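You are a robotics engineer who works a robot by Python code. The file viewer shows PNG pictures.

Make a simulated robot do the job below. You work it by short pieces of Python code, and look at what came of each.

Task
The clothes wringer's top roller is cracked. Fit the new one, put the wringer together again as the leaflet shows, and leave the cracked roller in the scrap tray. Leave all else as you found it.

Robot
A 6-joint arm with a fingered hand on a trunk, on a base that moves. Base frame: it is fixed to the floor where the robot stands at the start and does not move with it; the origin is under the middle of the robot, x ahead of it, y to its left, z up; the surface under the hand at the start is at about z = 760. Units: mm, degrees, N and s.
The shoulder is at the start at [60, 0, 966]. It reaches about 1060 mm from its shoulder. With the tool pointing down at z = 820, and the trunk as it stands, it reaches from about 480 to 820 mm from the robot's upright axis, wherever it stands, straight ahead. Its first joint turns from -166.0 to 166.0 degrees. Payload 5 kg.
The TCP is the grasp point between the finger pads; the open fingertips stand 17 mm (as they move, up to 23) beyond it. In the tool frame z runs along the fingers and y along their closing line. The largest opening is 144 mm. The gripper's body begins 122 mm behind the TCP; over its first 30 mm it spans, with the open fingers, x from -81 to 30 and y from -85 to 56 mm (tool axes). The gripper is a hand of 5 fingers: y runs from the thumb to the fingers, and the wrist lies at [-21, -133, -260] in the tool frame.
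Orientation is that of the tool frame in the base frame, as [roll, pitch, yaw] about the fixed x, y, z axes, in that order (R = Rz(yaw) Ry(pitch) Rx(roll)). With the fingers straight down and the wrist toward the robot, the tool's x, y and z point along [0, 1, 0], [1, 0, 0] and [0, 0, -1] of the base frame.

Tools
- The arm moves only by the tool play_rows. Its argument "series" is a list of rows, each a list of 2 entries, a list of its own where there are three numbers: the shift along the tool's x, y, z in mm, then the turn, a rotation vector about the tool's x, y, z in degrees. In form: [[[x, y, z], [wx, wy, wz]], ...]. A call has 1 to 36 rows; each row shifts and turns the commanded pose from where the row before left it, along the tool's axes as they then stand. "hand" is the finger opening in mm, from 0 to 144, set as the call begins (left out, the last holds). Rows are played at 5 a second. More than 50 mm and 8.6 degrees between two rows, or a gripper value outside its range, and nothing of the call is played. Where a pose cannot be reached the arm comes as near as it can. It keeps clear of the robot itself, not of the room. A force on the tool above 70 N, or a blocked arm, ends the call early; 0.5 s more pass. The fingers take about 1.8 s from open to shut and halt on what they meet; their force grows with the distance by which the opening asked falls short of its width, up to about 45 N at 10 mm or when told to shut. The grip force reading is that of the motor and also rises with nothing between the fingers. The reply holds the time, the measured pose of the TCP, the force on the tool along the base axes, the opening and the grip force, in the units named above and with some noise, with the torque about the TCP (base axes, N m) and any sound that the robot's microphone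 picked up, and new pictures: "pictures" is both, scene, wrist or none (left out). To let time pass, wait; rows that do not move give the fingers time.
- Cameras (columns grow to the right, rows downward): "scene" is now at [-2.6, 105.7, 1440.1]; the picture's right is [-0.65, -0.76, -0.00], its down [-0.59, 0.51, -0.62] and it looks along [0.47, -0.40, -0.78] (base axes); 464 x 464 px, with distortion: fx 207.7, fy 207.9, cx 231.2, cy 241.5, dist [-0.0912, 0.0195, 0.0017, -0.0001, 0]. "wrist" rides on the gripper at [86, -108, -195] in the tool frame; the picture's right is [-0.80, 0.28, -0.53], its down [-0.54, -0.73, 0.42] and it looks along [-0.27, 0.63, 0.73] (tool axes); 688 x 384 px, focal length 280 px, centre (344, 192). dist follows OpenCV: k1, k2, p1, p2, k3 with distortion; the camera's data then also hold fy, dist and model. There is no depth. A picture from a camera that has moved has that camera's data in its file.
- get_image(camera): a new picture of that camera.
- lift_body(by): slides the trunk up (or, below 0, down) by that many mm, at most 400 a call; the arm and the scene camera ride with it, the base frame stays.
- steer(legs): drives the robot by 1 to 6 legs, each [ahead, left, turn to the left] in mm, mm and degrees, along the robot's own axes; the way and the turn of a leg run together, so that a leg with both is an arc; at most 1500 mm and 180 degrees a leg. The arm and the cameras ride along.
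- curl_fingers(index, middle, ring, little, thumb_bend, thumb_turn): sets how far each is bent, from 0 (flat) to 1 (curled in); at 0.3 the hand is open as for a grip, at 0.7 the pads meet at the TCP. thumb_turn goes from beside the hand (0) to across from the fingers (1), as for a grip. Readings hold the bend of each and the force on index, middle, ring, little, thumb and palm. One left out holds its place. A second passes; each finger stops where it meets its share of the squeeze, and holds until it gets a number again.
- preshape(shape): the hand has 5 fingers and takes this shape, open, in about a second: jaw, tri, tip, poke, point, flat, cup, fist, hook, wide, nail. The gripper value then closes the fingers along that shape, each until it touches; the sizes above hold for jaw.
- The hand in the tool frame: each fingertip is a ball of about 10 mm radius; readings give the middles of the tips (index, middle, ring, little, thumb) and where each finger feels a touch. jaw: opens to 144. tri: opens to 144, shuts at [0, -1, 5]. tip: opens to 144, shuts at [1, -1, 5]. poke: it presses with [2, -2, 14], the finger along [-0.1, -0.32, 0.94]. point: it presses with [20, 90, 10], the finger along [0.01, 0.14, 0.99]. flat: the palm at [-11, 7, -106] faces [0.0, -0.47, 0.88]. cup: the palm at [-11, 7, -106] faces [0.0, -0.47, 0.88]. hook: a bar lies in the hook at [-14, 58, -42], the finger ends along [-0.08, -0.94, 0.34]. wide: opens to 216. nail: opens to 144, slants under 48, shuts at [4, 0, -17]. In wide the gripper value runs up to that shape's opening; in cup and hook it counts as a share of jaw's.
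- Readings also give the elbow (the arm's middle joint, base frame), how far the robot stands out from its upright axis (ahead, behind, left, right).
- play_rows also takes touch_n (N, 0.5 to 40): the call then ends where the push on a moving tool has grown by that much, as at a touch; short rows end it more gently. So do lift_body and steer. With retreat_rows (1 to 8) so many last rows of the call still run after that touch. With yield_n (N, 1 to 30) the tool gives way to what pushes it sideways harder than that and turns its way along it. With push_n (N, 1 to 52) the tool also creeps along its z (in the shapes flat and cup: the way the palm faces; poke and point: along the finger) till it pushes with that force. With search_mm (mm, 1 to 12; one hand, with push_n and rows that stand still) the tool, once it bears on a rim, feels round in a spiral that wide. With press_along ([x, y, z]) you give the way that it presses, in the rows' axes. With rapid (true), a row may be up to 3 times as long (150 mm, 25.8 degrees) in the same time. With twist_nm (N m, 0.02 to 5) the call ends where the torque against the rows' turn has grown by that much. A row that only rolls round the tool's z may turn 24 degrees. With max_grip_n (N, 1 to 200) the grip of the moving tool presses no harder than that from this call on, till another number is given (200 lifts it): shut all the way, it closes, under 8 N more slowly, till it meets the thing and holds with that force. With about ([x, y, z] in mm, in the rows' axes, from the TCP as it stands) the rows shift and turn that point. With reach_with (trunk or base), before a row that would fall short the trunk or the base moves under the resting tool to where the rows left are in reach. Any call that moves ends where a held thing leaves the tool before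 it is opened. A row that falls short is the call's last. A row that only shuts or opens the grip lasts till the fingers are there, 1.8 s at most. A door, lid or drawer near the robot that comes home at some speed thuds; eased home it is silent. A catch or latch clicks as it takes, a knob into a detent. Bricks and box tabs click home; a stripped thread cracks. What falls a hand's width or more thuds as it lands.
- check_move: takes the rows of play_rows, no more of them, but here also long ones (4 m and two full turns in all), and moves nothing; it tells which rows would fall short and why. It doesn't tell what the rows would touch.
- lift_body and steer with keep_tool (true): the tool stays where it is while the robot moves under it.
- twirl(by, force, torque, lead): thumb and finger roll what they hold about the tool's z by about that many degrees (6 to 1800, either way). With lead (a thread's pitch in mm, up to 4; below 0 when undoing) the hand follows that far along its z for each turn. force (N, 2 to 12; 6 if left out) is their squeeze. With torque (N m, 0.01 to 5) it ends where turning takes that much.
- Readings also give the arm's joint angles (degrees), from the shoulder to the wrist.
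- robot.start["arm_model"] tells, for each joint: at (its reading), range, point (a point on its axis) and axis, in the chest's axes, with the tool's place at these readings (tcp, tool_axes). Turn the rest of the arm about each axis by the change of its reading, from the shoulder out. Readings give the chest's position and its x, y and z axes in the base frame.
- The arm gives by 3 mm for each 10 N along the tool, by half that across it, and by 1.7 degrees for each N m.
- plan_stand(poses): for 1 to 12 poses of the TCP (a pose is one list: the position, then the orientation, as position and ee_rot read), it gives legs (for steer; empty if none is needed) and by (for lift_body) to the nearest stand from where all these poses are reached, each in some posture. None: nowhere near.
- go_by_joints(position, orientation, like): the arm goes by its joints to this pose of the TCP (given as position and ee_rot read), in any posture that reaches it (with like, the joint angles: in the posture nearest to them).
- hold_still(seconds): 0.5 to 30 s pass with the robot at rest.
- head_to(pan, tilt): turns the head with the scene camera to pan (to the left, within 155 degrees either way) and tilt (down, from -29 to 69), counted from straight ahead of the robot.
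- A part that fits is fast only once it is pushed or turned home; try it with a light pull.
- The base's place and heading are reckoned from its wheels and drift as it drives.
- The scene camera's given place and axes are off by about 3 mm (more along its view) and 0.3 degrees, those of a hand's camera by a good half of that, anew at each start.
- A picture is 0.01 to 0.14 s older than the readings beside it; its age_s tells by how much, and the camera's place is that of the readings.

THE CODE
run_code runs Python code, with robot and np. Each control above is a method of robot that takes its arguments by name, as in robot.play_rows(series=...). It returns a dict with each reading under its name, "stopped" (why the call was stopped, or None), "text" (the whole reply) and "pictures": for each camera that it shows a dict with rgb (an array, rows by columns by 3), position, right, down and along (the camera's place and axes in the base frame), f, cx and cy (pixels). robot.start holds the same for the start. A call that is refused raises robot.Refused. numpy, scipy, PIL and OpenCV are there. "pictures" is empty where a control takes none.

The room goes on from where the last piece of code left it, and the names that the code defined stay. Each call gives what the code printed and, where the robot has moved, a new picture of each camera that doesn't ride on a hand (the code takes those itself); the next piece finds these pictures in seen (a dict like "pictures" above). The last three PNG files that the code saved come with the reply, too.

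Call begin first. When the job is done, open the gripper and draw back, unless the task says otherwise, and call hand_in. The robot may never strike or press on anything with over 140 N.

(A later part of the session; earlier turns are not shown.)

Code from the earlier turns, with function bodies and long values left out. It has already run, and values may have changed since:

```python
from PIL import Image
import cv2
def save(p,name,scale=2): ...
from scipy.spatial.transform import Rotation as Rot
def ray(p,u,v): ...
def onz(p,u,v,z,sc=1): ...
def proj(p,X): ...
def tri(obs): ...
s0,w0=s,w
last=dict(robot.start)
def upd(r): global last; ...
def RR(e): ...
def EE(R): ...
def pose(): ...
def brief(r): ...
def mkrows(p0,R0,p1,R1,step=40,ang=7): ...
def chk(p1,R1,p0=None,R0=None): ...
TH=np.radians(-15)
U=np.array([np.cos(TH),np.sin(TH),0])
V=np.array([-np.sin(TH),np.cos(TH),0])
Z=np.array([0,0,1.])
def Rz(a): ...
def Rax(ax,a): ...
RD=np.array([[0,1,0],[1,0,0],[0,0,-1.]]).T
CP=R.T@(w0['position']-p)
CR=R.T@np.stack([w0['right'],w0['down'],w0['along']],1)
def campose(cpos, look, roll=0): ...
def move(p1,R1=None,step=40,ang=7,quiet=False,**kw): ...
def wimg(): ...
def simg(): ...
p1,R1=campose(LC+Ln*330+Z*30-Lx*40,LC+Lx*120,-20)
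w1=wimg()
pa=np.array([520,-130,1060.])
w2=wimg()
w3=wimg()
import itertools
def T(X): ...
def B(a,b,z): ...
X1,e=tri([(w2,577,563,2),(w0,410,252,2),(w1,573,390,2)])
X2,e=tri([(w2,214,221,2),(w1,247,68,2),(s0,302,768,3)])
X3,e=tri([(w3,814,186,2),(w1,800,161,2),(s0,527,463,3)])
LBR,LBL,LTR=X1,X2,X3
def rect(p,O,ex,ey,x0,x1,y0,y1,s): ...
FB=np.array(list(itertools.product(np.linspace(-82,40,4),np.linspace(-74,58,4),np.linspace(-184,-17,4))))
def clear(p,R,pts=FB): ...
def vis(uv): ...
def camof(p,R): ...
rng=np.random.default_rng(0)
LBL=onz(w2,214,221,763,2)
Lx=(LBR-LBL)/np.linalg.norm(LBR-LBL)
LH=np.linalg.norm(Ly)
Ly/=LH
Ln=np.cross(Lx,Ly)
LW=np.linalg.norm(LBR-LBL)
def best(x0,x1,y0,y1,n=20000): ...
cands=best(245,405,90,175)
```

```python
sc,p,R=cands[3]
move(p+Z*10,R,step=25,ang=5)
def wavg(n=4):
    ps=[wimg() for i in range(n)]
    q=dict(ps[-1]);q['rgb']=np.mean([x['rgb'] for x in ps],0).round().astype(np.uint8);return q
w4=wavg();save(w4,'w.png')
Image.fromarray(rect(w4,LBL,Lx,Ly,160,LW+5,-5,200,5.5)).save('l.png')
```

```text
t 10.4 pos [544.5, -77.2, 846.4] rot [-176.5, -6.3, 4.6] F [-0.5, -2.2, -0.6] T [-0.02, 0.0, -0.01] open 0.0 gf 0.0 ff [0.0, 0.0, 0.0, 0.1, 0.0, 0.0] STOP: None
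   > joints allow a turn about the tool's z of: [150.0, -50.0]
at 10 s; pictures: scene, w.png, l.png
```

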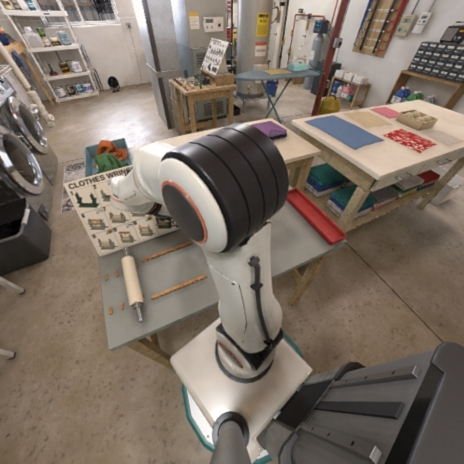

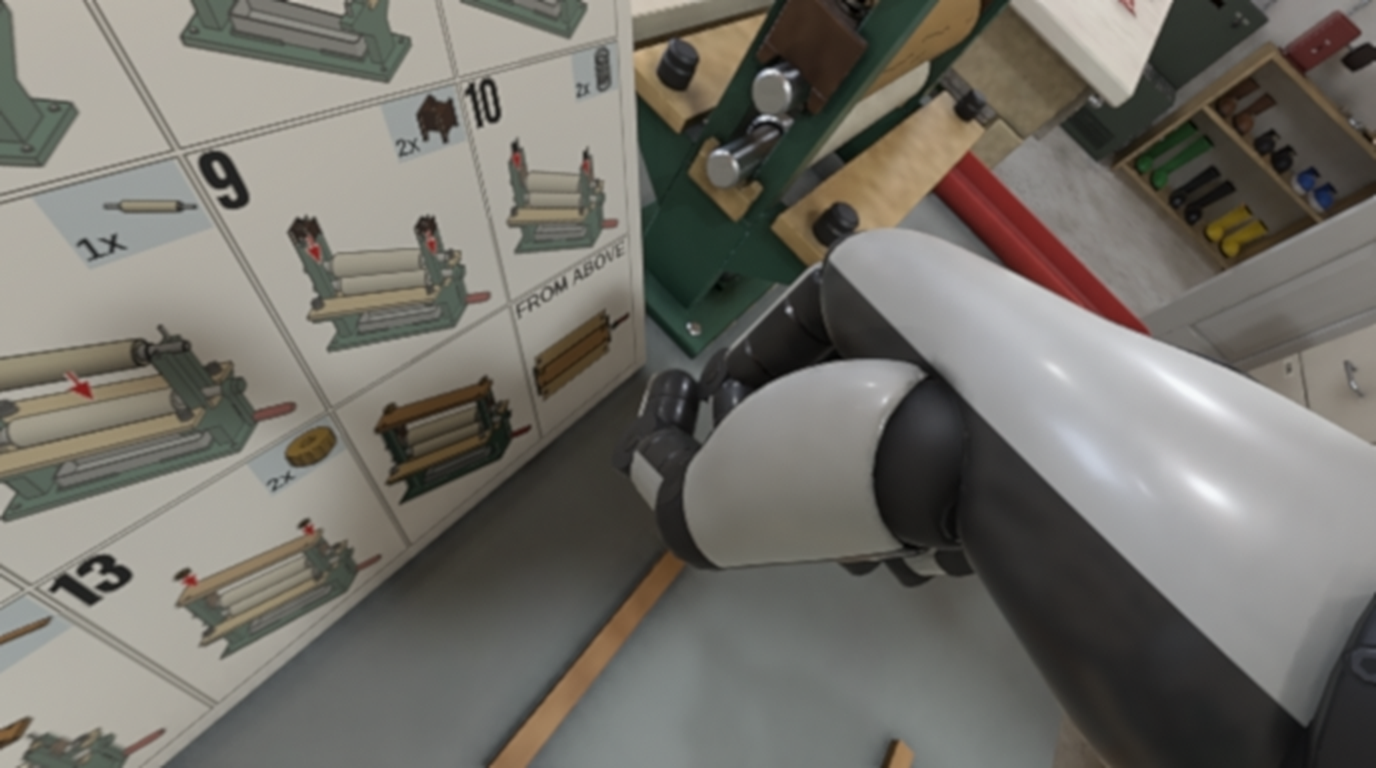

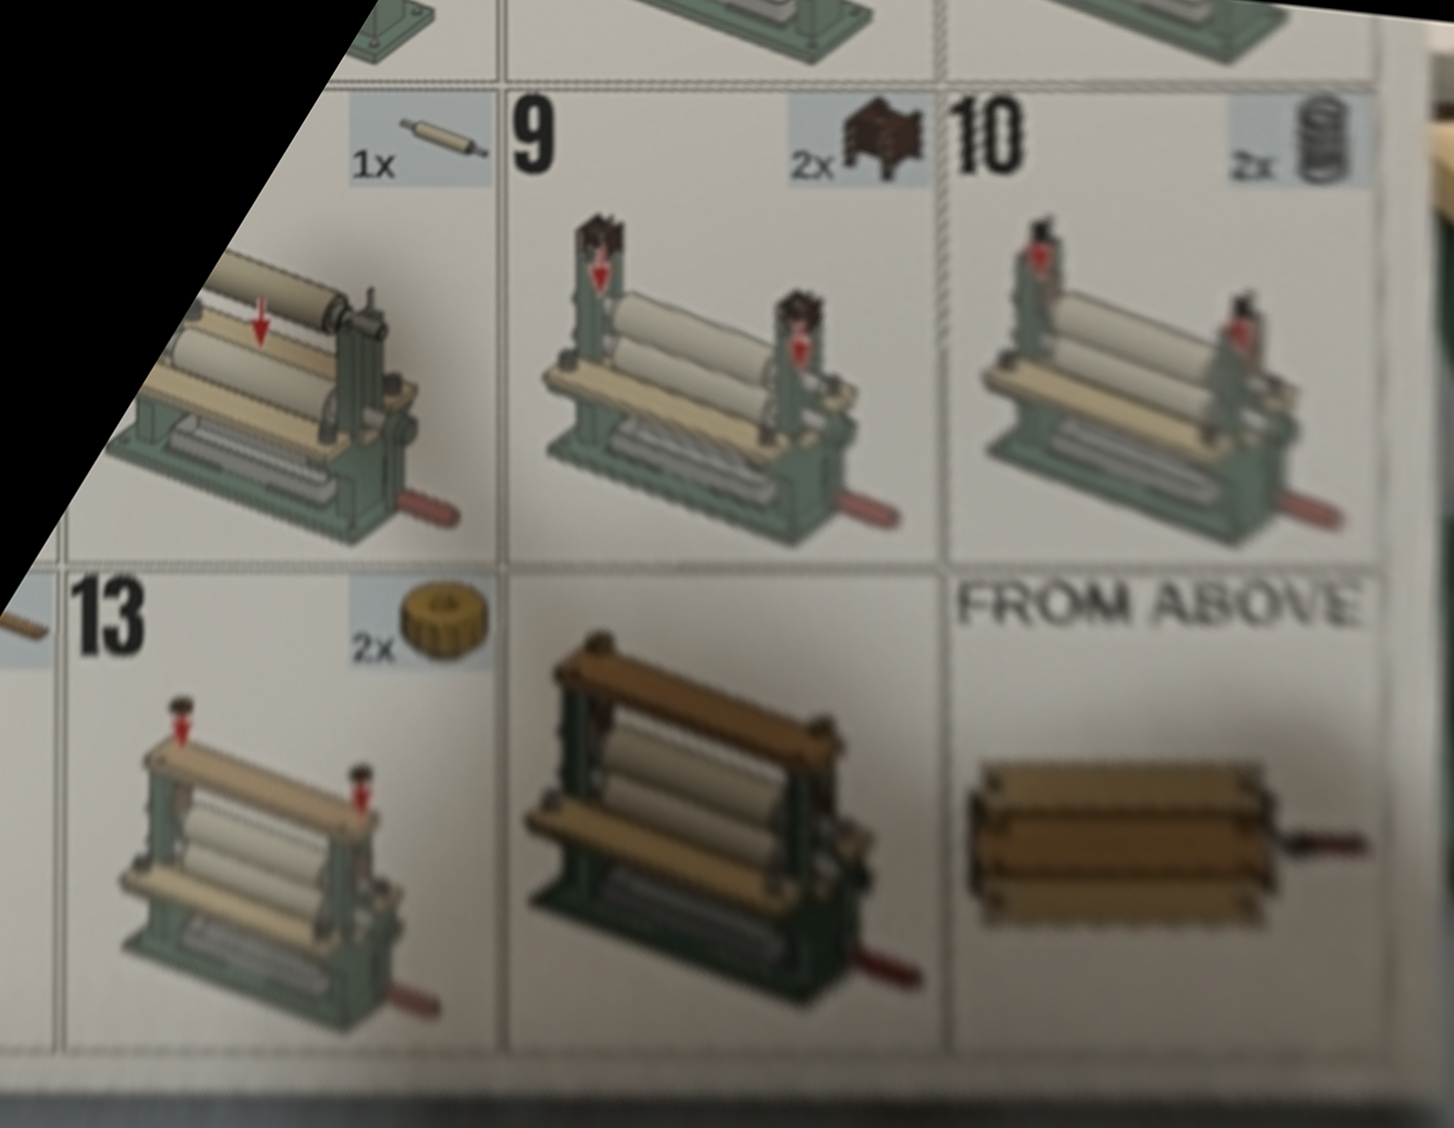

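```python
def crop(p,u0,v0,u1,v1,name,sc=None,gain=1.0,gamma=1.0):
    im=p['rgb'][int(v0):int(v1),int(u0):int(u1)].astype(float)
    im=np.clip(255*((im/255)**gamma)*gain,0,255).astype(np.uint8)
    if sc is None: sc=int(min(1300/im.shape[1],1000/im.shape[0]))
    Image.fromarray(im).resize((im.shape[1]*sc,im.shape[0]*sc),Image.BICUBIC).save(name);print(name,'origin',u0,v0,'scale',sc)
crop(w4,310,0,510,190,'c1.png',gamma=.7)
crop(w0,200,0,400,200,'c2.png',gamma=.7)
AM=robot.start['arm_model']
JI=[0,1,3,4,5,6]
def fk(q,chest):
    R=np.eye(3);t=np.zeros(3);pts=[]
    for i in JI:
        ax=np.array(AM['axis'][i]);pt=np.array(AM['point'][i])
        pts.append(R@pt+t+chest)
        Ri=Rax(ax,q[i]-AM['at'][i]);t=t+R@(pt-Ri@pt);R=R@Ri
    return R@np.array(AM['tcp'])+t+chest,R@np.array(AM['tool_axes']).T,np.array(pts)
p_,R_,pts=fk(last['joint angles'],np.array(last['chest position']));print(p_,EE(R_),pts,last['joint angles'])
```

```text
c1.png origin 310 0 scale 5
c2.png origin 200 0 scale 5
[544.4 -77.2 849.1] [-176.5   -6.4    4.6] [[  60.7    0.6  795.5]
 [  60.7    0.7  967.2]
 [ 127.1    6.4 1316.7]
 [ 256.6   17.  1273.2]
 [ 484.1   35.6 1112.9]
 [ 493.7   -2.4 1054.9]] [-4.7, 4.5, 0.0, 120.6, -59.5, 66.3, 98.0]
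at 10 s; pictures: c1.png, c2.png
```

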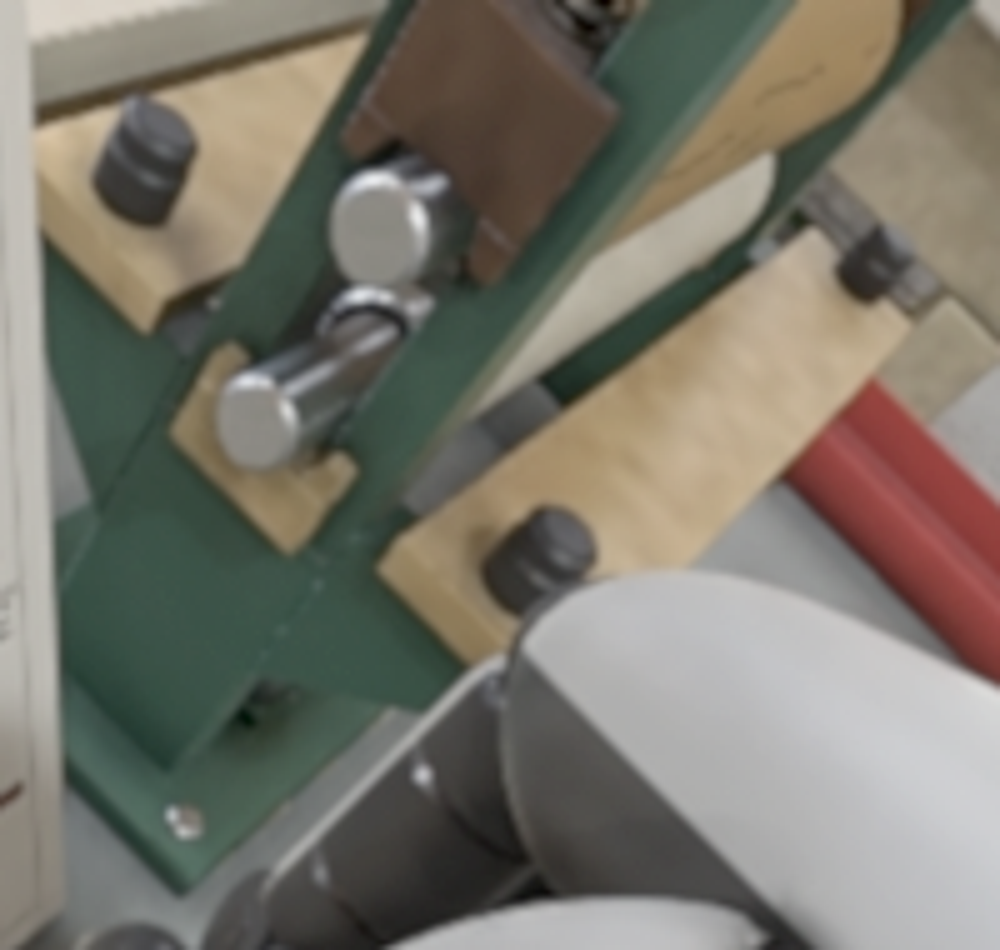

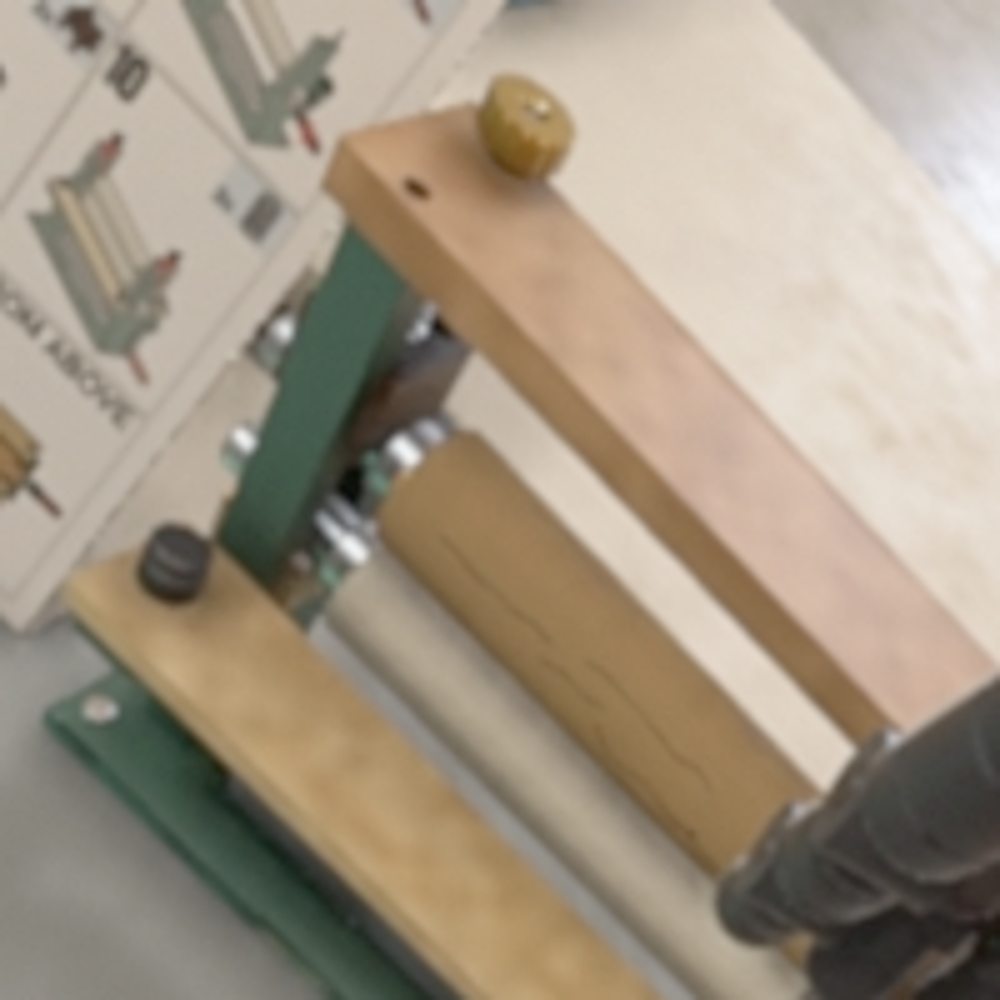

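```python
def plan(wps,p0=None,R0=None):
    if p0 is None: p0,R0=pose()
    rows=[]
    for p,R in wps:
        rows+=mkrows(p0,R0,np.array(p,float),R,150,25);p0,R0=np.array(p,float),R
    t=robot.check_move(series=rows)['text'].split('\n')[0];print(len(rows),t);return t.startswith('every')
vA=campose(B(420,-20,1080),B(660,-220,930),-20)
vB=campose(B(400,-200,1060),B(660,-330,930),-20)
vC=campose(B(430,-380,1080),B(660,-480,930),-20)
for v in (vA,vB,vC): print(T(v[0]),EE(v[1]),clear(*v))
wp0=(B(520,40,930),pose()[1])
plan([wp0,vA,vB,vC])
```

```text
[ 558.6 -152.   936.1] [152.7 -19.   43.7] 0.0
[ 568.6 -298.5  921.3] [151.  -18.8  57.5] 0.0
[ 587.3 -462.2  919.3] [158.2 -19.7  58.2] 0.0
6 would fall short: row 3, 4, 5, 6 (row 3: joint 3 at its end (1 is at the shoulder); short by 17.0 mm and 4.0 degrees; another posture of the arm reaches the last pose; with reach_with the robot looks for a place from which the rows are in reach)
at 10 s; pictures: scene
```

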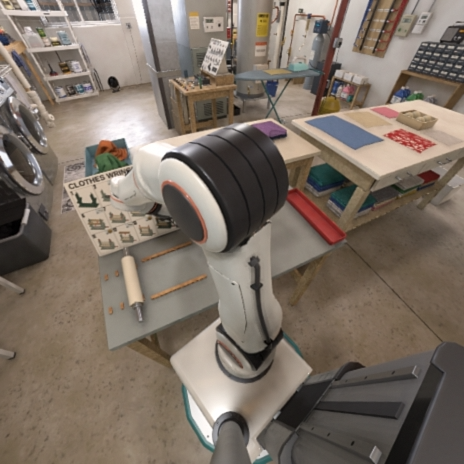

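```python
from scipy.optimize import least_squares
LO=np.array([AM['range'][i][0] for i in JI]);HI=np.array([AM['range'][i][1] for i in JI])
def q7(q): return [q[0],q[1],0,q[2],q[3],q[4],q[5]]
def q6(q): return np.array([q[i] for i in JI],float)
def ik(p,R,q0=None,chest=None):
    if q0 is None: q0=q6(last['joint angles'])
    if chest is None: chest=np.array(last['chest position'])
    def f(q):
        pp,RR_,_=fk(q7(q),chest)
        return np.r_[pp-p,200*Rot.from_matrix(RR_@R.T).as_rotvec()]
    r=least_squares(f,np.clip(q0,LO+.01,HI-.01),bounds=(LO,HI))
    return r.x,np.linalg.norm(r.fun)
def show(n,r): print(n,T(r[0]),r[1])
show('knobFL',tri([(w0,470,222,2),(w2,685,616,2),(w4,840,216,2)]))
show('knobFR',tri([(w0,713,467,2),(w1,878,608,2),(w4,970,100,2)]))
show('boardFL',tri([(w0,428,233,2),(w2,641,634,2)]))
show('screwFL',tri([(w0,440,284,2),(w2,612,599,2),(w4,694,329,2),(w1,604,420,2)]))
show('screwFR',tri([(w0,666,506,2),(w1,806,620,2)]))
show('nutL',tri([(w0,614,44,2),(s0,593,480,3)]))
show('axTopL',tri([(w0,510,136,2),(w4,772,92,2),(w1,710,315,2)]))
show('axLowL',tri([(w0,494,180,2),(w4,723,168,2),(w1,680,348,2)]))
show('barcorner',tri([(w0,537,56,2),(s0,582,496,3)]))
```

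```text
knobFL [586.6 -91.9 893.9] [1.6, 2.8, 4.3]
knobFR [ 590.6 -351.9  891.5] [3.3, 1.1, 3.6]
boardFL [562.  -77.1 875.5] [1.8, 1.8]
screwFL [606.8 -74.  772.7] [1.6, 1.4, 1.6, 1.7]
screwFR [ 608.4 -370.5  771.6] [1.6, 1.6]
nutL [ 665.3  -92.8 1032. ] [0.9, 0.9]
axTopL [646.3 -65.5 931. ] [5.1, 2.2, 4.0]
axLowL [645.9 -68.  882.8] [5.1, 3.6, 4.2]
barcorner [ 629.6  -69.9 1021.9] [13.0, 13.0]
at 10 s; pictures: none, as the robot has not moved
```

```python
def Ry_(yaw,tx=0,ty=0):
    # tool down, tool y heading = table U rotated by yaw; then lean about tool x / y
    return Rz(np.degrees(TH)+yaw)@RD@Rax([1,0,0],tx)@Rax([0,1,0],ty)
BOX=[([555,-375,760],[745,-70,905]),([618,-375,760],[682,-60,1040]),([630,-480,760],[670,-360,910])]
def clear(p,R,pts=None):
    if pts is None: pts=FB
    H=p+pts@R.T; t=T(H)
    L=np.stack([(H-LBL)@Lx,(H-LBL)@Ly,(H-LBL)@Ln],1)
    ds=[np.linalg.norm(np.maximum(0,np.maximum(np.array([0,0,-100])-L,L-np.array([LW,LH,0]))),axis=1).min(),H[:,2].min()-765]
    for lo,hi in BOX: ds.append(np.linalg.norm(np.maximum(0,np.maximum(np.array(lo)-t,t-np.array(hi))),axis=1).min())
    return round(min(ds),1)
views={'a':(B(540,-130,960),Ry_(-60,0,0)),
 'b':(B(540,-260,960),Ry_(-50,0,0)),
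 'c':(B(540,-420,960),Ry_(-30,0,0)),
 'd':(B(560,-440,960),Ry_(10,0,0)),
 'e':(B(560,-200,960),Ry_(10,0,0)),
}
for k,(p,R) in views.items():
    q,e=ik(p,R);print(k,clear(p,R),q,round(e,1),proj(camof(p,R),[B(650,-92,980),B(650,-352,980)]).ravel())
```

```text
a 14.4 [ 21.   -6.4 116.3 -54.3  61.8  56.1] 0.0 [235.5 140.2 409.9  94.5]
b 10.1 [ 41.4  -2.4 112.2 -34.5  44.   26.5] 0.0 [ -2.7 147.  368.4 121. ]
c 40.1 [ 62.5  13.8  93.    5.2  45.  -39.2] 0.0 [-577.9 -108.4  261.2  110.9]
d 17.4 [  68.3   30.7   69.1 -121.9  -78.3  128.1] 0.0 [  79.4 -112.3  321.9  114.1]
e 0.0 [ 49.9   2.7 106.6  19.7  56.3 -78.2] 0.0 [305.9  99.1 488.5 269.6]
at 10 s; pictures: none, as the robot has not moved
```

```python
va=(B(525,-130,955),Ry_(-60));vb=(B(520,-260,955),Ry_(-50));vc=(B(530,-410,955),Ry_(-35))
wp0=(B(520,30,950),pose()[1])
print([clear(*v) for v in (wp0,va,vb,vc)])
P={}
if plan([wp0,va,vb,vc]):
    move(*wp0,quiet=True);move(*va);P['a']=wavg();move(*vb);P['b']=wavg();move(*vc);P['c']=wavg()
    for k in 'abc': save(P[k],k+'.png')
```

```text
[np.float64(62.9), np.float64(29.4), np.float64(30.1), np.float64(39.6)]
6 every row is in reach
t 12.7 pos [473.2, -260.5, 953.4] rot [-179.4, -0.1, 15.1] F [0.4, 0.4, 0.2] T [0.05, -0.06, 0.02] open 0.0 gf 0.1 ff [0.1, 0.0, 0.0, 0.0, 0.0, 0.0] STOP: None
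   > joints allow a turn about the tool's z of: [180.0, -40.0]
t 14.5 pos [436.8, -385.0, 956.9] rot [179.5, 0.4, 24.4] F [-0.5, -0.3, -0.6] T [0.0, -0.01, -0.01] open 0.0 gf 0.0 ff [0.0, 0.0, 0.0, 0.0, 0.1, 0.0] STOP: None
   > joints allow a turn about the tool's z of: [130.0, -130.0]
t 15.8 pos [404.8, -535.0, 955.1] rot [-179.5, -0.3, 40.3] F [0.3, 0.1, 0.1] T [0.02, 0.02, 0.04] open 0.0 gf 0.1 ff [0.0, 0.0, 0.0, 0.0, 0.2, 0.0] STOP: None
   > joints allow a turn about the tool's z of: [130.0, -100.0]
at 16 s; pictures: scene, a.png, b.png, c.png
```

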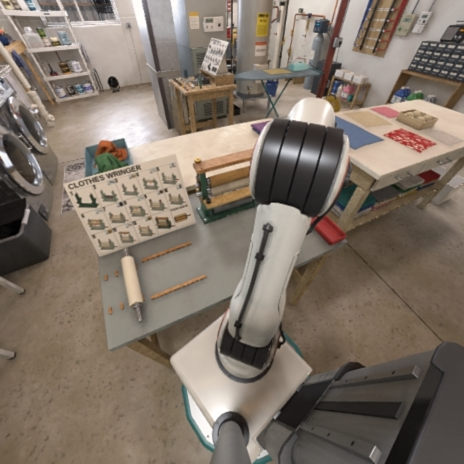

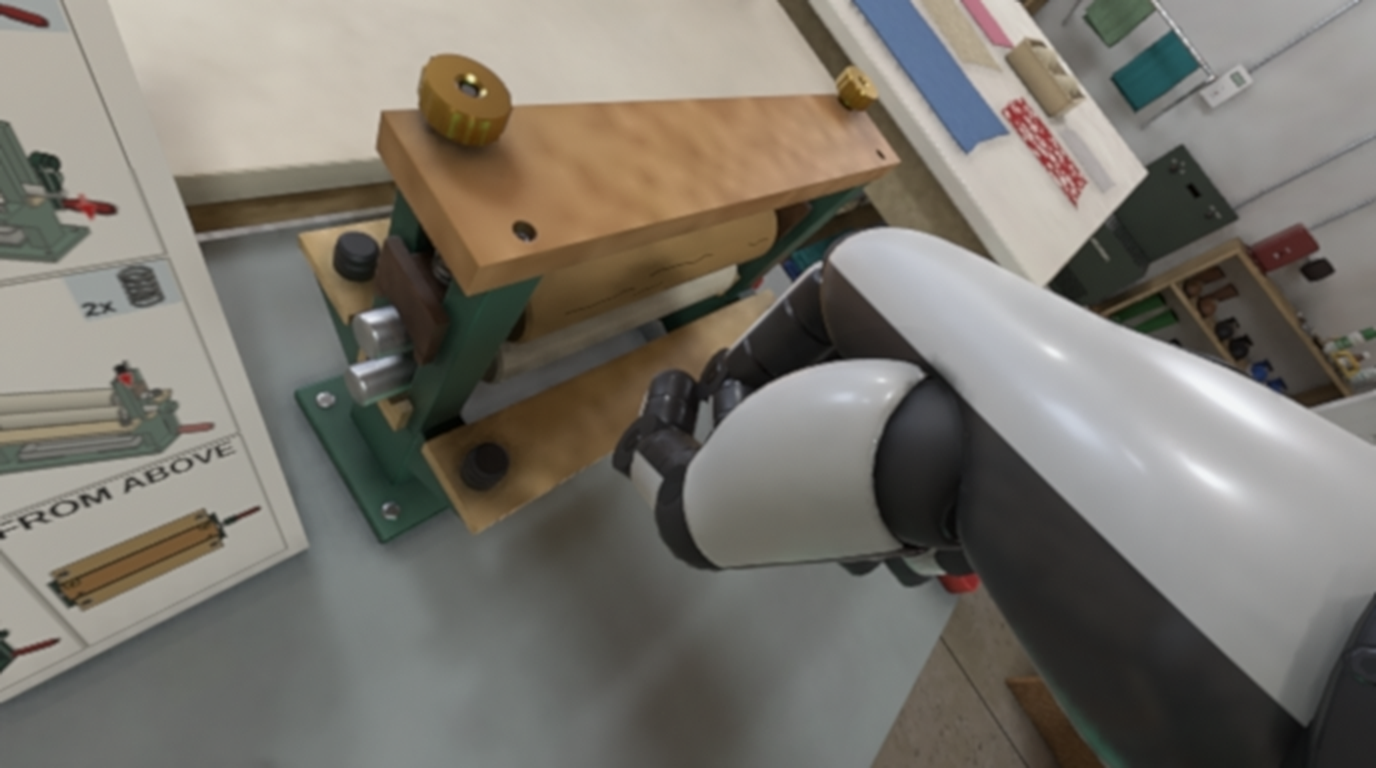

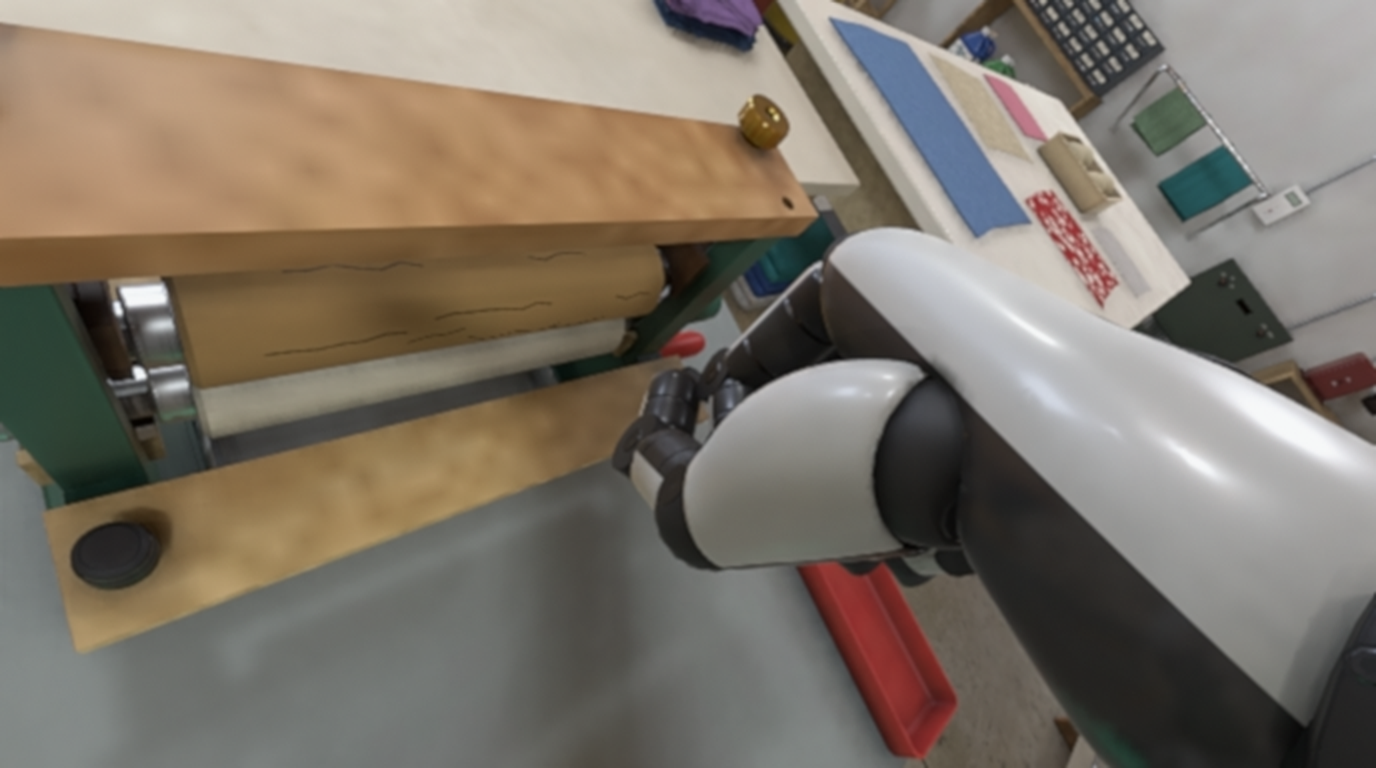

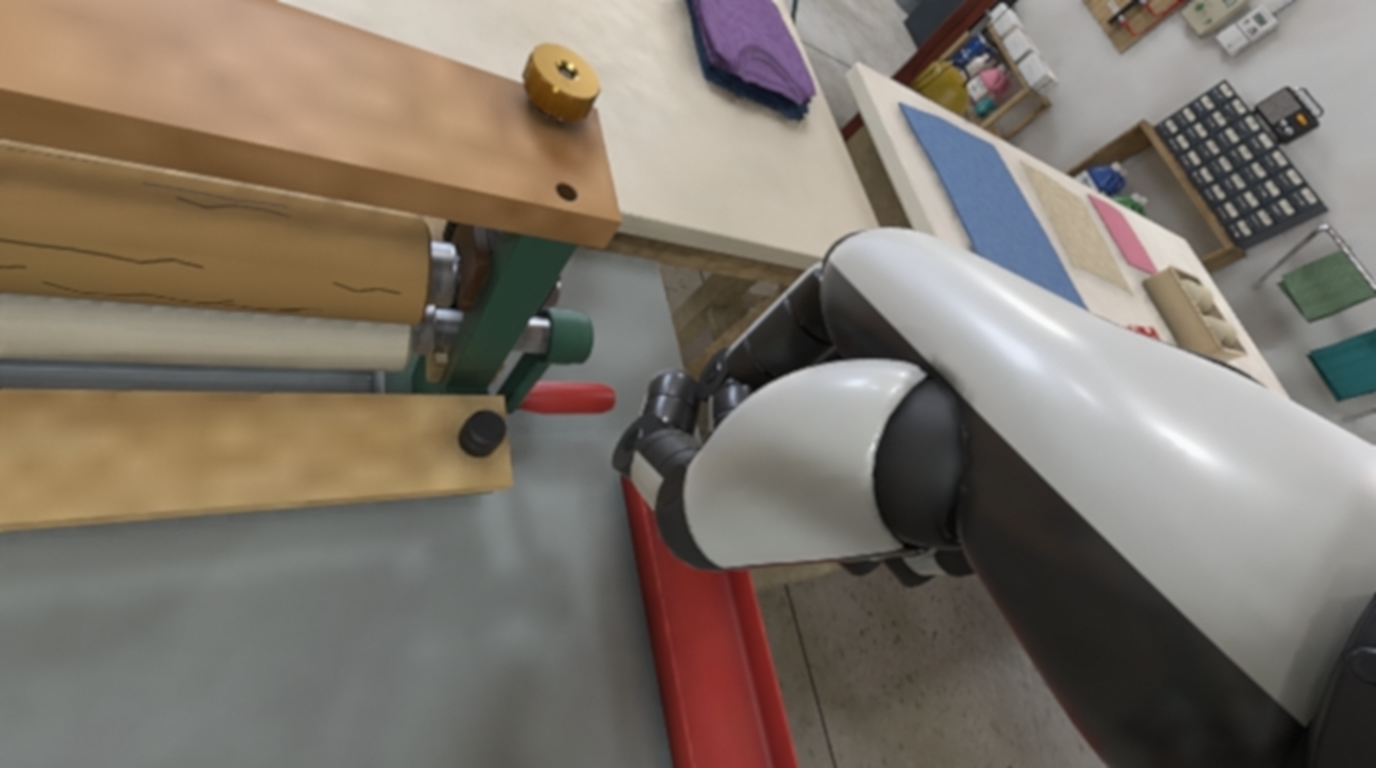

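```python
P.update(w0=w0,w1=w1,w2=w2,w3=w3,w4=w4)
mask=np.full((384*2,688*2),255,np.uint8)
cv2.fillPoly(mask,[np.array([[600,470],[650,355],[720,330],[830,220],[920,215],[1376,430],[1376,768],[540,768],[560,680],[680,570]])],0)
sift=cv2.SIFT_create(4000,contrastThreshold=0.02)
def feats(p):
    g=cv2.cvtColor(cv2.resize(p['rgb'],None,fx=2,fy=2,interpolation=cv2.INTER_CUBIC),cv2.COLOR_RGB2GRAY)
    k,d=sift.detectAndCompute(g,mask);return (np.array([x.pt for x in k])-0.25+.5)/2-.5,d
FE={k:feats(p) for k,p in P.items()}
def matches(k1,k2):
    m=cv2.BFMatcher().knnMatch(FE[k1][1],FE[k2][1],k=2);out=[]
    for a,b in m:
        if a.distance<.72*b.distance:
            u1=FE[k1][0][a.queryIdx];u2=FE[k2][0][b.trainIdx]
            o1,d1=ray(P[k1],*u1);o2,d2=ray(P[k2],*u2)
            n=np.cross(o2-o1,d1);n/=np.linalg.norm(n)
            if abs(n@d2)<.02: out.append((u1,u2))
    return out
MM={}
for k1,k2 in itertools.combinations(P,2):
    m=matches(k1,k2)
    if len(m)>=8: MM[k1,k2]=np.array(m)
print({k:len(v) for k,v in MM.items()})
keys=list(P)
def corr(p,c,dv=None):
    C=np.stack([p['right'],p['down'],p['along']],1);C=Rot.from_matrix(C).as_matrix()
    pos=p['position']+C@c[:3];C2=C@Rot.from_rotvec(np.radians(c[3:6])).as_matrix()
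    if dv is not None: pos=pos+dv[:3];C2=Rot.from_rotvec(np.radians(dv[3:])).as_matrix()@C2
    q=dict(p);q.update(position=pos,right=C2[:,0],down=C2[:,1],along=C2[:,2]);return q
def dirs(p,uv):
    d=p['along']+np.outer((uv[:,0]-p['cx'])/p['f'],p['right'])+np.outer((uv[:,1]-p['cy'])/p['f'],p['down']);return d/np.linalg.norm(d,axis=1,keepdims=True)
def res(x,sp=.5,sr=.1):
    Q={k:corr(P[k],x[:6],x[6+6*i:12+6*i]) for i,k in enumerate(keys)};r=[]
    for (k1,k2),m in MM.items():
        d1=dirs(Q[k1],m[:,0]);d2=dirs(Q[k2],m[:,1]);t=Q[k2]['position']-Q[k1]['position']
        n1=np.cross(t,d1);n2=np.cross(t,d2)
        e=(n1*d2).sum(1)/np.sqrt((n1**2).sum(1)+(n2**2).sum(1))*280/.4
        r.append(np.sign(e)*np.sqrt(np.log1p(e*e)))
    r.append(x[:3]/1.7);r.append(x[3:6]/.17)
    r.append((x[6:].reshape(-1,6)/np.array([sp]*3+[sr]*3)).ravel())
    return np.concatenate(r)
x0=np.zeros(6+6*len(keys));sol=least_squares(res,x0)
np.set_printoptions(precision=2)
print(np.mean(res(x0)**2),np.mean(sol.fun**2));print(sol.x.reshape(-1,6));print(np.sqrt(np.diag(np.linalg.inv(sol.jac.T@sol.jac)))[:6])
```

```text
{('a', 'b'): 21, ('b', 'c'): 26, ('w0', 'w1'): 71, ('w0', 'w2'): 23, ('w1', 'w2'): 62, ('w1', 'w3'): 16, ('w2', 'w3'): 30, ('w2', 'w4'): 11, ('w3', 'w4'): 10}
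1.7723326274278783 1.5739632720022645
[[-0.17  0.15 -0.9   0.01  0.25 -0.12]
 [-0.01  0.    0.23  0.08 -0.01 -0.  ]
 [ 0.21 -0.09  0.08 -0.08 -0.03  0.01]
 [-0.21  0.09 -0.31 -0.05  0.07  0.02]
 [ 0.03  0.12  0.33  0.09 -0.15 -0.03]
 [-0.05 -0.1  -0.13 -0.06  0.11  0.  ]
 [ 0.09 -0.14 -0.16 -0.04 -0.06  0.05]
 [-0.08  0.19 -0.    0.06  0.04 -0.01]
 [ 0.01 -0.08 -0.04  0.01  0.02 -0.01]]
[0.96 1.11 1.27 0.11 0.11 0.11]
at 16 s; pictures: none, as the robot has not moved
```

```python
from PIL import ImageDraw
def tiles(items,name,half=24,sc=8,cols=3,gamma=.8):
    # items: (label,pic,u,v) in native px; draws ticks with native coords
    n=len(items);W=2*half*sc;rows=(n+cols-1)//cols
    out=Image.new('RGB',(W*min(cols,n),W*rows))
    for i,it in enumerate(items):
        lab,p,u,v=it[:4]
        u0=int(round(u))-half;v0=int(round(v))-half
        M=np.array([[1/sc,0,u0+.5/sc-.5],[0,1/sc,v0+.5/sc-.5]])
        im=cv2.warpAffine(p['rgb'],M,(W,W),flags=cv2.INTER_CUBIC|cv2.WARP_INVERSE_MAP)
        im=Image.fromarray((255*(im/255.)**gamma).astype(np.uint8));d=ImageDraw.Draw(im)
        st=10 if half>15 else 5
        for t in range(-(-u0//st)*st,u0+2*half,st):
            x=(t-u0+.5)*sc;d.line([x,0,x,8],fill='cyan');d.text((x+2,8),str(t),fill='cyan')
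        for t in range(-(-v0//st)*st,v0+2*half,st):
            y=(t-v0+.5)*sc;d.line([0,y,8,y],fill='cyan');d.text((10,y-5),str(t),fill='cyan')
        d.text((W-110,W-14),lab,fill='yellow')
        if len(it)>4:
            for q in np.atleast_2d(it[4]):
                x=(q[0]-u0+.5)*sc;y=(q[1]-v0+.5)*sc;d.ellipse([x-1.5,y-1.5,x+1.5,y+1.5],fill='red')
        out.paste(im,(W*(i%cols),W*(i//cols)))
    out.save(name)
tiles([('a nutL',P['a'],233,50),('a nutR',P['a'],428,45),('b nutR',P['b'],382,61),('c nutR',P['c'],281,41),('w0 nutL',w0,305,25),('w3',w3,586,150)],'t.png',half=28,sc=8)
def blob(p,u,v,r=6,dark=True):
    u0,v0=int(round(u)),int(round(v));g=p['rgb'][v0-r:v0+r+1,u0-r:u0+r+1].astype(float)
    g=g[...,0] if dark else -g[...,2]
    bg=np.median(np.r_[g[0],g[-1],g[:,0],g[:,-1]]);wt=np.clip((bg-g)/(bg-g.min()),0,1);wt=np.clip((wt-.25)/.35,0,1)
    yy,xx=np.mgrid[-r:r+1,-r:r+1];return u0+(wt*xx).sum()/wt.sum(),v0+(wt*yy).sum()/wt.sum()
OB={}
OB['holeL']=[('a',*blob(P['a'],262,115,9)),('w0',*blob(w0,283,37.5,4))]
OB['holeR']=[('a',*blob(P['a'],440,77,4)),('b',*blob(P['b'],393.5,101.5,5)),('c',*blob(P['c'],283,95.5,8))]
for k,o in OB.items(): print(o);show(k,tri([(P[a],u,v) for a,u,v in o]))
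```

```text
[('a', np.float64(261.78173540439207), np.float64(114.9850026780932)), ('w0', np.float64(282.3584642233857), np.float64(38.069720767888306))]
holeL [ 625.65  -92.81 1015.12] [1.3, 1.3]
[('a', np.float64(439.71840993470744), np.float64(76.78760722058635)), ('b', np.float64(393.3471489252156), np.float64(101.05293474063586)), ('c', np.float64(282.56566099835436), np.float64(95.72232583653319))]
holeR [ 627.61 -352.03 1016.73] [0.4, 0.7, 0.4]
at 16 s; pictures: t.png
```

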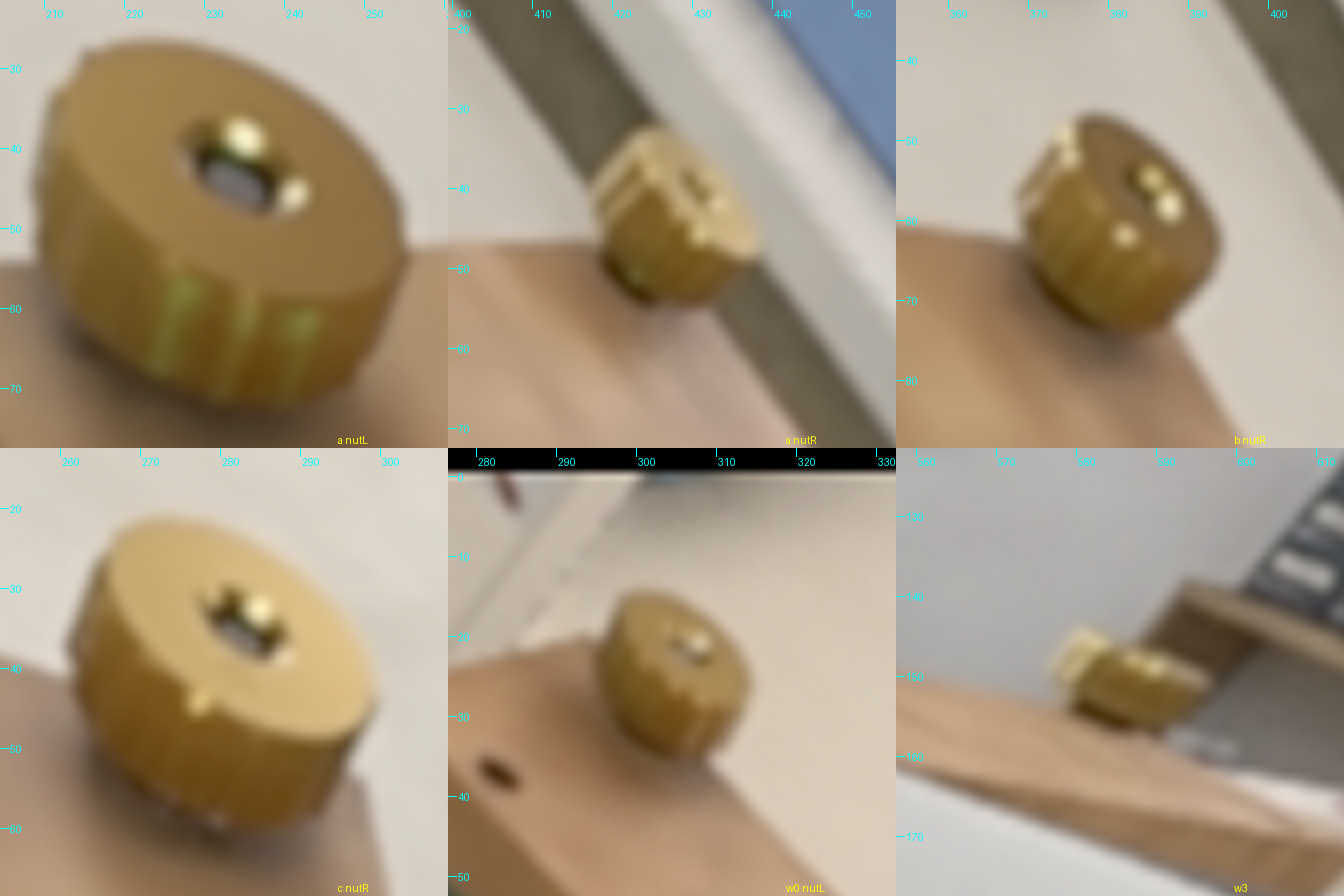

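```python
OB['nutL']=[('a',234.5,42.3),('w0',307,21.5)]
OB['nutR']=[('a',430.5,40.2),('b',385.7,56),('c',282.7,34.3)]
for k,o in OB.items(): show(k,tri([(P[a],u,v) for a,u,v in o]))
for n,(k,u,v,z) in dict(trayNR=('b',957,705,790),trayNL=('b',897,755,790),trayF=('w1',885,705,790),tblR=('a',955,597,762),tblR2=('c',660,265,762)).items(): print(n,T(onz(P[k],u,v,z,2)))
np.set_printoptions(precision=0)
keyp=dict(nutL=(665,-92,1030),nutR=(667,-352,1030),nutRup=(667,-352,1080),blkR=(647,-352,960),bar=(646,-222,1005),park1=(450,-150,775),park2=(450,-350,775),stick=(431,120,775),roller=(445,283,790),tray=(420,-570,790))
ch=np.array(last['chest position'])
for dz in (0,150):
  for yaw in (-90,-45,0,90):
    print('dz',dz,'yaw',yaw)
    for k,v in keyp.items():
        p=B(*v);az=-np.degrees(np.arctan2(p[1],p[0]))
        q,e=ik(p,Ry_(yaw),np.array([az,20,90,np.clip(yaw*.7,-60,60),70,-90-yaw*1.5 if yaw<=0 else -170]),ch+Z*dz);print('   ',k,q,round(e,1))
np.set_printoptions(precision=1)
```

```text
holeL [ 625.65  -92.81 1015.12] [1.3, 1.3]
holeR [ 627.61 -352.03 1016.73] [0.4, 0.7, 0.4]
nutL [ 665.87  -92.76 1031.77] [0.5, 0.5]
nutR [ 667.81 -352.07 1032.69] [0.9, 1.3, 0.5]
trayNR [ 253.62 -568.66  790.  ]
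trayNL [ 270.9 -472.   790. ]
trayF [ 592.35 -480.86  790.  ]
tblR [ 247.57 -501.97  762.  ]
tblR2 [ 818.13 -580.43  762.  ]
dz 0 yaw -90
    nutL [ 12.  23.  71. -71. 108.  60.] 0.0
    nutR [ 37.  32.  57. -63.  93.  44.] 0.0
    nutRup [ 37.  35.  46. -66. 102.  35.] 0.0
    blkR [ 37.  28.  72. -60.  80.  55.] 0.0
    bar [ 25.  21.  77. -65.  93.  59.] 0.0
    park1 [ 20.   5. 133. -66.  60. 105.] 0.0
    park2 [ 47.  14. 122. -68.  44.  91.] 0.0
    stick [-19.  12. 124. -56.  83. 119.] 0.0
    roller [-33.  26. 101. -55. 100. 117.] 0.0
    tray [ 68.  29.  96. -53.  36.  61.] 0.0
dz 0 yaw -45
    nutL [ 18.   8.  91. -47.  66.  35.] 0.0
    nutR [ 45.  21.  73. -27.  59.   4.] 0.0
    nutRup [ 45.  22.  65. -29.  67.  -1.] 0.0
    blkR [ 46.  19.  86. -25.  46.   9.] 0.0
    bar [ 33.   9.  93. -36.  54.  23.] 0.0
    park1 [ 32.  -7. 146. -73.  21.  85.] 0.0
    park2 [ 60.   9. 128.   1.   7.  -5.] 0.0
    stick [-20.  -3. 142. -68.  56. 105.] 0.0
    roller [-36.  13. 120. -63.  71. 104.] 0.0
    tray [ 79.  29.  96.  24.  26. -50.] 0.0
dz 0 yaw 0
    nutL [ 30.   6.  92.  -2.  54. -35.] 0.0
    nutR [ 54.  28.  63.   6.  72. -66.] 0.0
    nutRup [ 54.  30.  53.   1.  81. -66.] 0.0
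    blkR [ 56.  26.  76.  13.  61. -70.] 0.0
    bar [ 45.  12.  89.   8.  57. -56.] 0.0
    park1 [  51.   -3.  142.   60.   26. -102.] 0.0
    park2 [  71.   17.  117.   44.   43. -111.] 0.0
    stick [ -4. -10. 147. -48.  20.  53.] 19.9
    roller [-29.   0. 136. -69.  34.  86.] 0.0
    tray [  84.   42.   75.   25.   66. -110.] 0.0
dz 0 yaw 90
    nutL [  36.   43.   39.  -17.  139. -156.] 0.0
    nutR [  55.   57.   16.  -24.  146. -172.] 64.5
    nutRup [  55.   54.   14.  -24.  148. -172.] 77.7
    blkR [  55.   58.   22.  -23.  142. -172.] 43.2
    bar [  46.   51.   30.  -27.  150. -172.] 10.1
    park1 [  51.   23.  108.    4.   89. -167.] 0.0
    park2 [  64.   40.   80.  -11.  104. -172.] 25.3
    stick [  19.    8.  129.   28.   66. -143.] 0.0
    roller [  -3.   11.  123.   38.   54. -123.] 0.0
    tray [  74.   57.   47.  -21.  112. -172.] 80.3
dz 150 yaw -90
    nutL [ 12.  26.  87. -64.  87.  81.] 0.0
    nutR [ 37.  34.  75. -60.  73.  64.] 0.0
    nutRup [ 37.  32.  70. -60.  79.  58.] 0.0
    blkR [ 37.  35.  84. -60.  63.  74.] 0.0
    bar [ 25.  26.  91. -62.  74.  79.] 0.0
    park1 [ 20.  28. 133. -82.  46. 137.] 0.0
    park2 [ 47.  33. 122. -94.  36. 126.] 0.0
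    stick [-19.  32. 124. -55.  63. 138.] 0.0
    roller [-33.  42. 101. -49.  81. 131.] 0.0
    tray [ 68.  44.  96. -76.  26.  92.] 0.0
dz 150 yaw -45
    nutL [ 18.  13. 105. -51.  46.  56.] 0.0
    nutR [ 45.  25.  89. -27.  36.  18.] 0.0
    nutRup [ 45.  23.  85. -26.  43.  13.] 0.0
    blkR [ 46.  27.  97. -29.  25.  26.] 0.0
    bar [ 33.  16. 106. -43.  33.  44.] 0.0
    park1 [  32.   22.  146. -149.   31.  160.] 0.0
    park2 [ 60.  30. 128.   3. -18.   5.] 0.0
    stick [-20.  24. 141. -92.  43. 145.] 0.0
    roller [-36.  32. 121. -69.  55. 127.] 0.0
    tray [ 79.  44.  96.  68.  14. -89.] 0.0
dz 150 yaw 0
    nutL [ 30.  12. 107.  13.  31. -39.] 0.0
    nutR [ 54.  31.  80.  20.  51. -72.] 0.0
    nutRup [ 54.  29.  75.  15.  58. -69.] 0.0
    blkR [ 56.  33.  88.  29.  43. -80.] 0.0
    bar [ 45.  18. 102.  26.  36. -65.] 0.0
    park1 [  51.   24.  142.  120.   31. -169.] 0.0
    park2 [  71.   36.  116.   72.   35. -139.] 0.0
    stick [ -5.  20. 147.  41. -25. -10.] 21.4
    roller [ -29.   24.  137. -116.   30.  140.] 0.0
    tray [  84.   55.   76.   36.   55. -119.] 0.0
dz 150 yaw 90
    nutL [  36.   42.   63.   -2.  110. -151.] 0.0
    nutR [  54.   67.   18.  -21.  138. -172.] 35.3
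    nutRup [  54.   63.   18.  -22.  141. -172.] 43.3
    blkR [  54.   69.   23.  -19.  133. -172.] 21.1
    bar [  46.   52.   49.  -11.  123. -164.] 0.0
    park1 [  51.   40.  108.   14.   72. -170.] 0.0
    park2 [  64.   55.   78.   -5.   90. -172.] 19.6
    stick [  19.   30.  129.   48.   50. -161.] 0.0
    roller [  -3.   30.  123.   61.   43. -147.] 0.0
    tray [  74.   71.   42.  -18.  103. -172.] 68.7
at 16 s; pictures: none, as the robot has not moved
```

```python
wp=[(B(470,-330,930),Ry_(-60)),(B(440,-250,900),Ry_(-90))]
if plan(wp):
    for x in wp: move(*x,quiet=True)
def hand(o,n=2,**kw):
    r=upd(robot.play_rows(series=[[[0,0,0],[0,0,0]]]*n,hand=o,**kw));return r
TIPS={}
ims=[]
for sh in ('tip','nail'):
    upd(robot.preshape(shape=sh))
    for o in (60,40,24,10):
        r=hand(o,1);TIPS[sh,o]=r['fingertips'];print(sh,o,r['opening'],r['fingertips'],r['bend'])
        if o in(40,24,10):
            q=wimg();pp,R=pose();ims.append((f'{sh} {o}',q,335,240,proj(q,pp+np.array(r['fingertips']+[[0,0,0]])@R.T)))
tiles(ims,'t.png',half=56,sc=4)
save(q,'w.png')
```

```text
4 every row is in reach
tip 60 59.5 [[0.2, 40.3, 6.3], [-11.5, -5.9, -66.6], [-35.0, -10.0, -78.7], [-51.3, -11.4, -88.1], [-0.3, -41.2, 3.4]] [0.53, 0.93, 0.95, 0.96, 0.54, 1.0]
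tip 40 38.8 [[-0.4, 28.8, 6.4], [-11.5, -5.9, -66.6], [-35.0, -10.0, -78.7], [-51.6, -12.5, -87.9], [0.1, -30.0, 3.5]] [0.59, 0.93, 0.95, 0.96, 0.59, 1.0]
tip 24 19.7 [[0.3, 20.7, 6.0], [-11.5, -5.9, -66.6], [-35.0, -10.0, -78.7], [-52.4, -11.1, -87.9], [0.0, -21.4, 4.1]] [0.64, 0.93, 0.95, 0.96, 0.64, 1.0]
tip 10 9.4 [[0.7, 15.4, 5.6], [-12.9, -5.1, -67.3], [-35.1, -10.0, -78.0], [-50.6, -11.6, -87.9], [-0.2, -15.9, 4.1]] [0.66, 0.93, 0.95, 0.96, 0.68, 1.0]
nail 60 60.4 [[0.4, 40.2, -4.8], [-12.9, -5.1, -67.3], [-35.8, -9.8, -78.9], [-50.6, -11.6, -87.9], [0.1, -41.8, -5.8]] [0.57, 0.93, 0.95, 0.96, 0.48, 1.0]
nail 40 39.5 [[2.3, 30.0, -15.9], [-12.9, -5.1, -67.3], [-34.4, -10.0, -78.1], [-52.4, -12.1, -87.7], [3.1, -31.3, -16.7]] [0.7, 0.93, 0.95, 0.96, 0.48, 1.0]
nail 24 23.5 [[4.2, 21.0, -16.4], [-12.5, -6.2, -67.3], [-35.3, -9.5, -79.0], [-51.0, -11.3, -87.5], [2.8, -22.4, -17.9]] [0.72, 0.93, 0.95, 0.96, 0.49, 1.0]
nail 10 9.7 [[3.8, 13.9, -16.1], [-12.5, -6.2, -67.3], [-35.3, -9.5, -79.0], [-51.4, -12.5, -87.8], [3.4, -15.3, -18.8]] [0.74, 0.93, 0.95, 0.96, 0.52, 1.0]
at 32 s; pictures: scene, t.png, w.png
```

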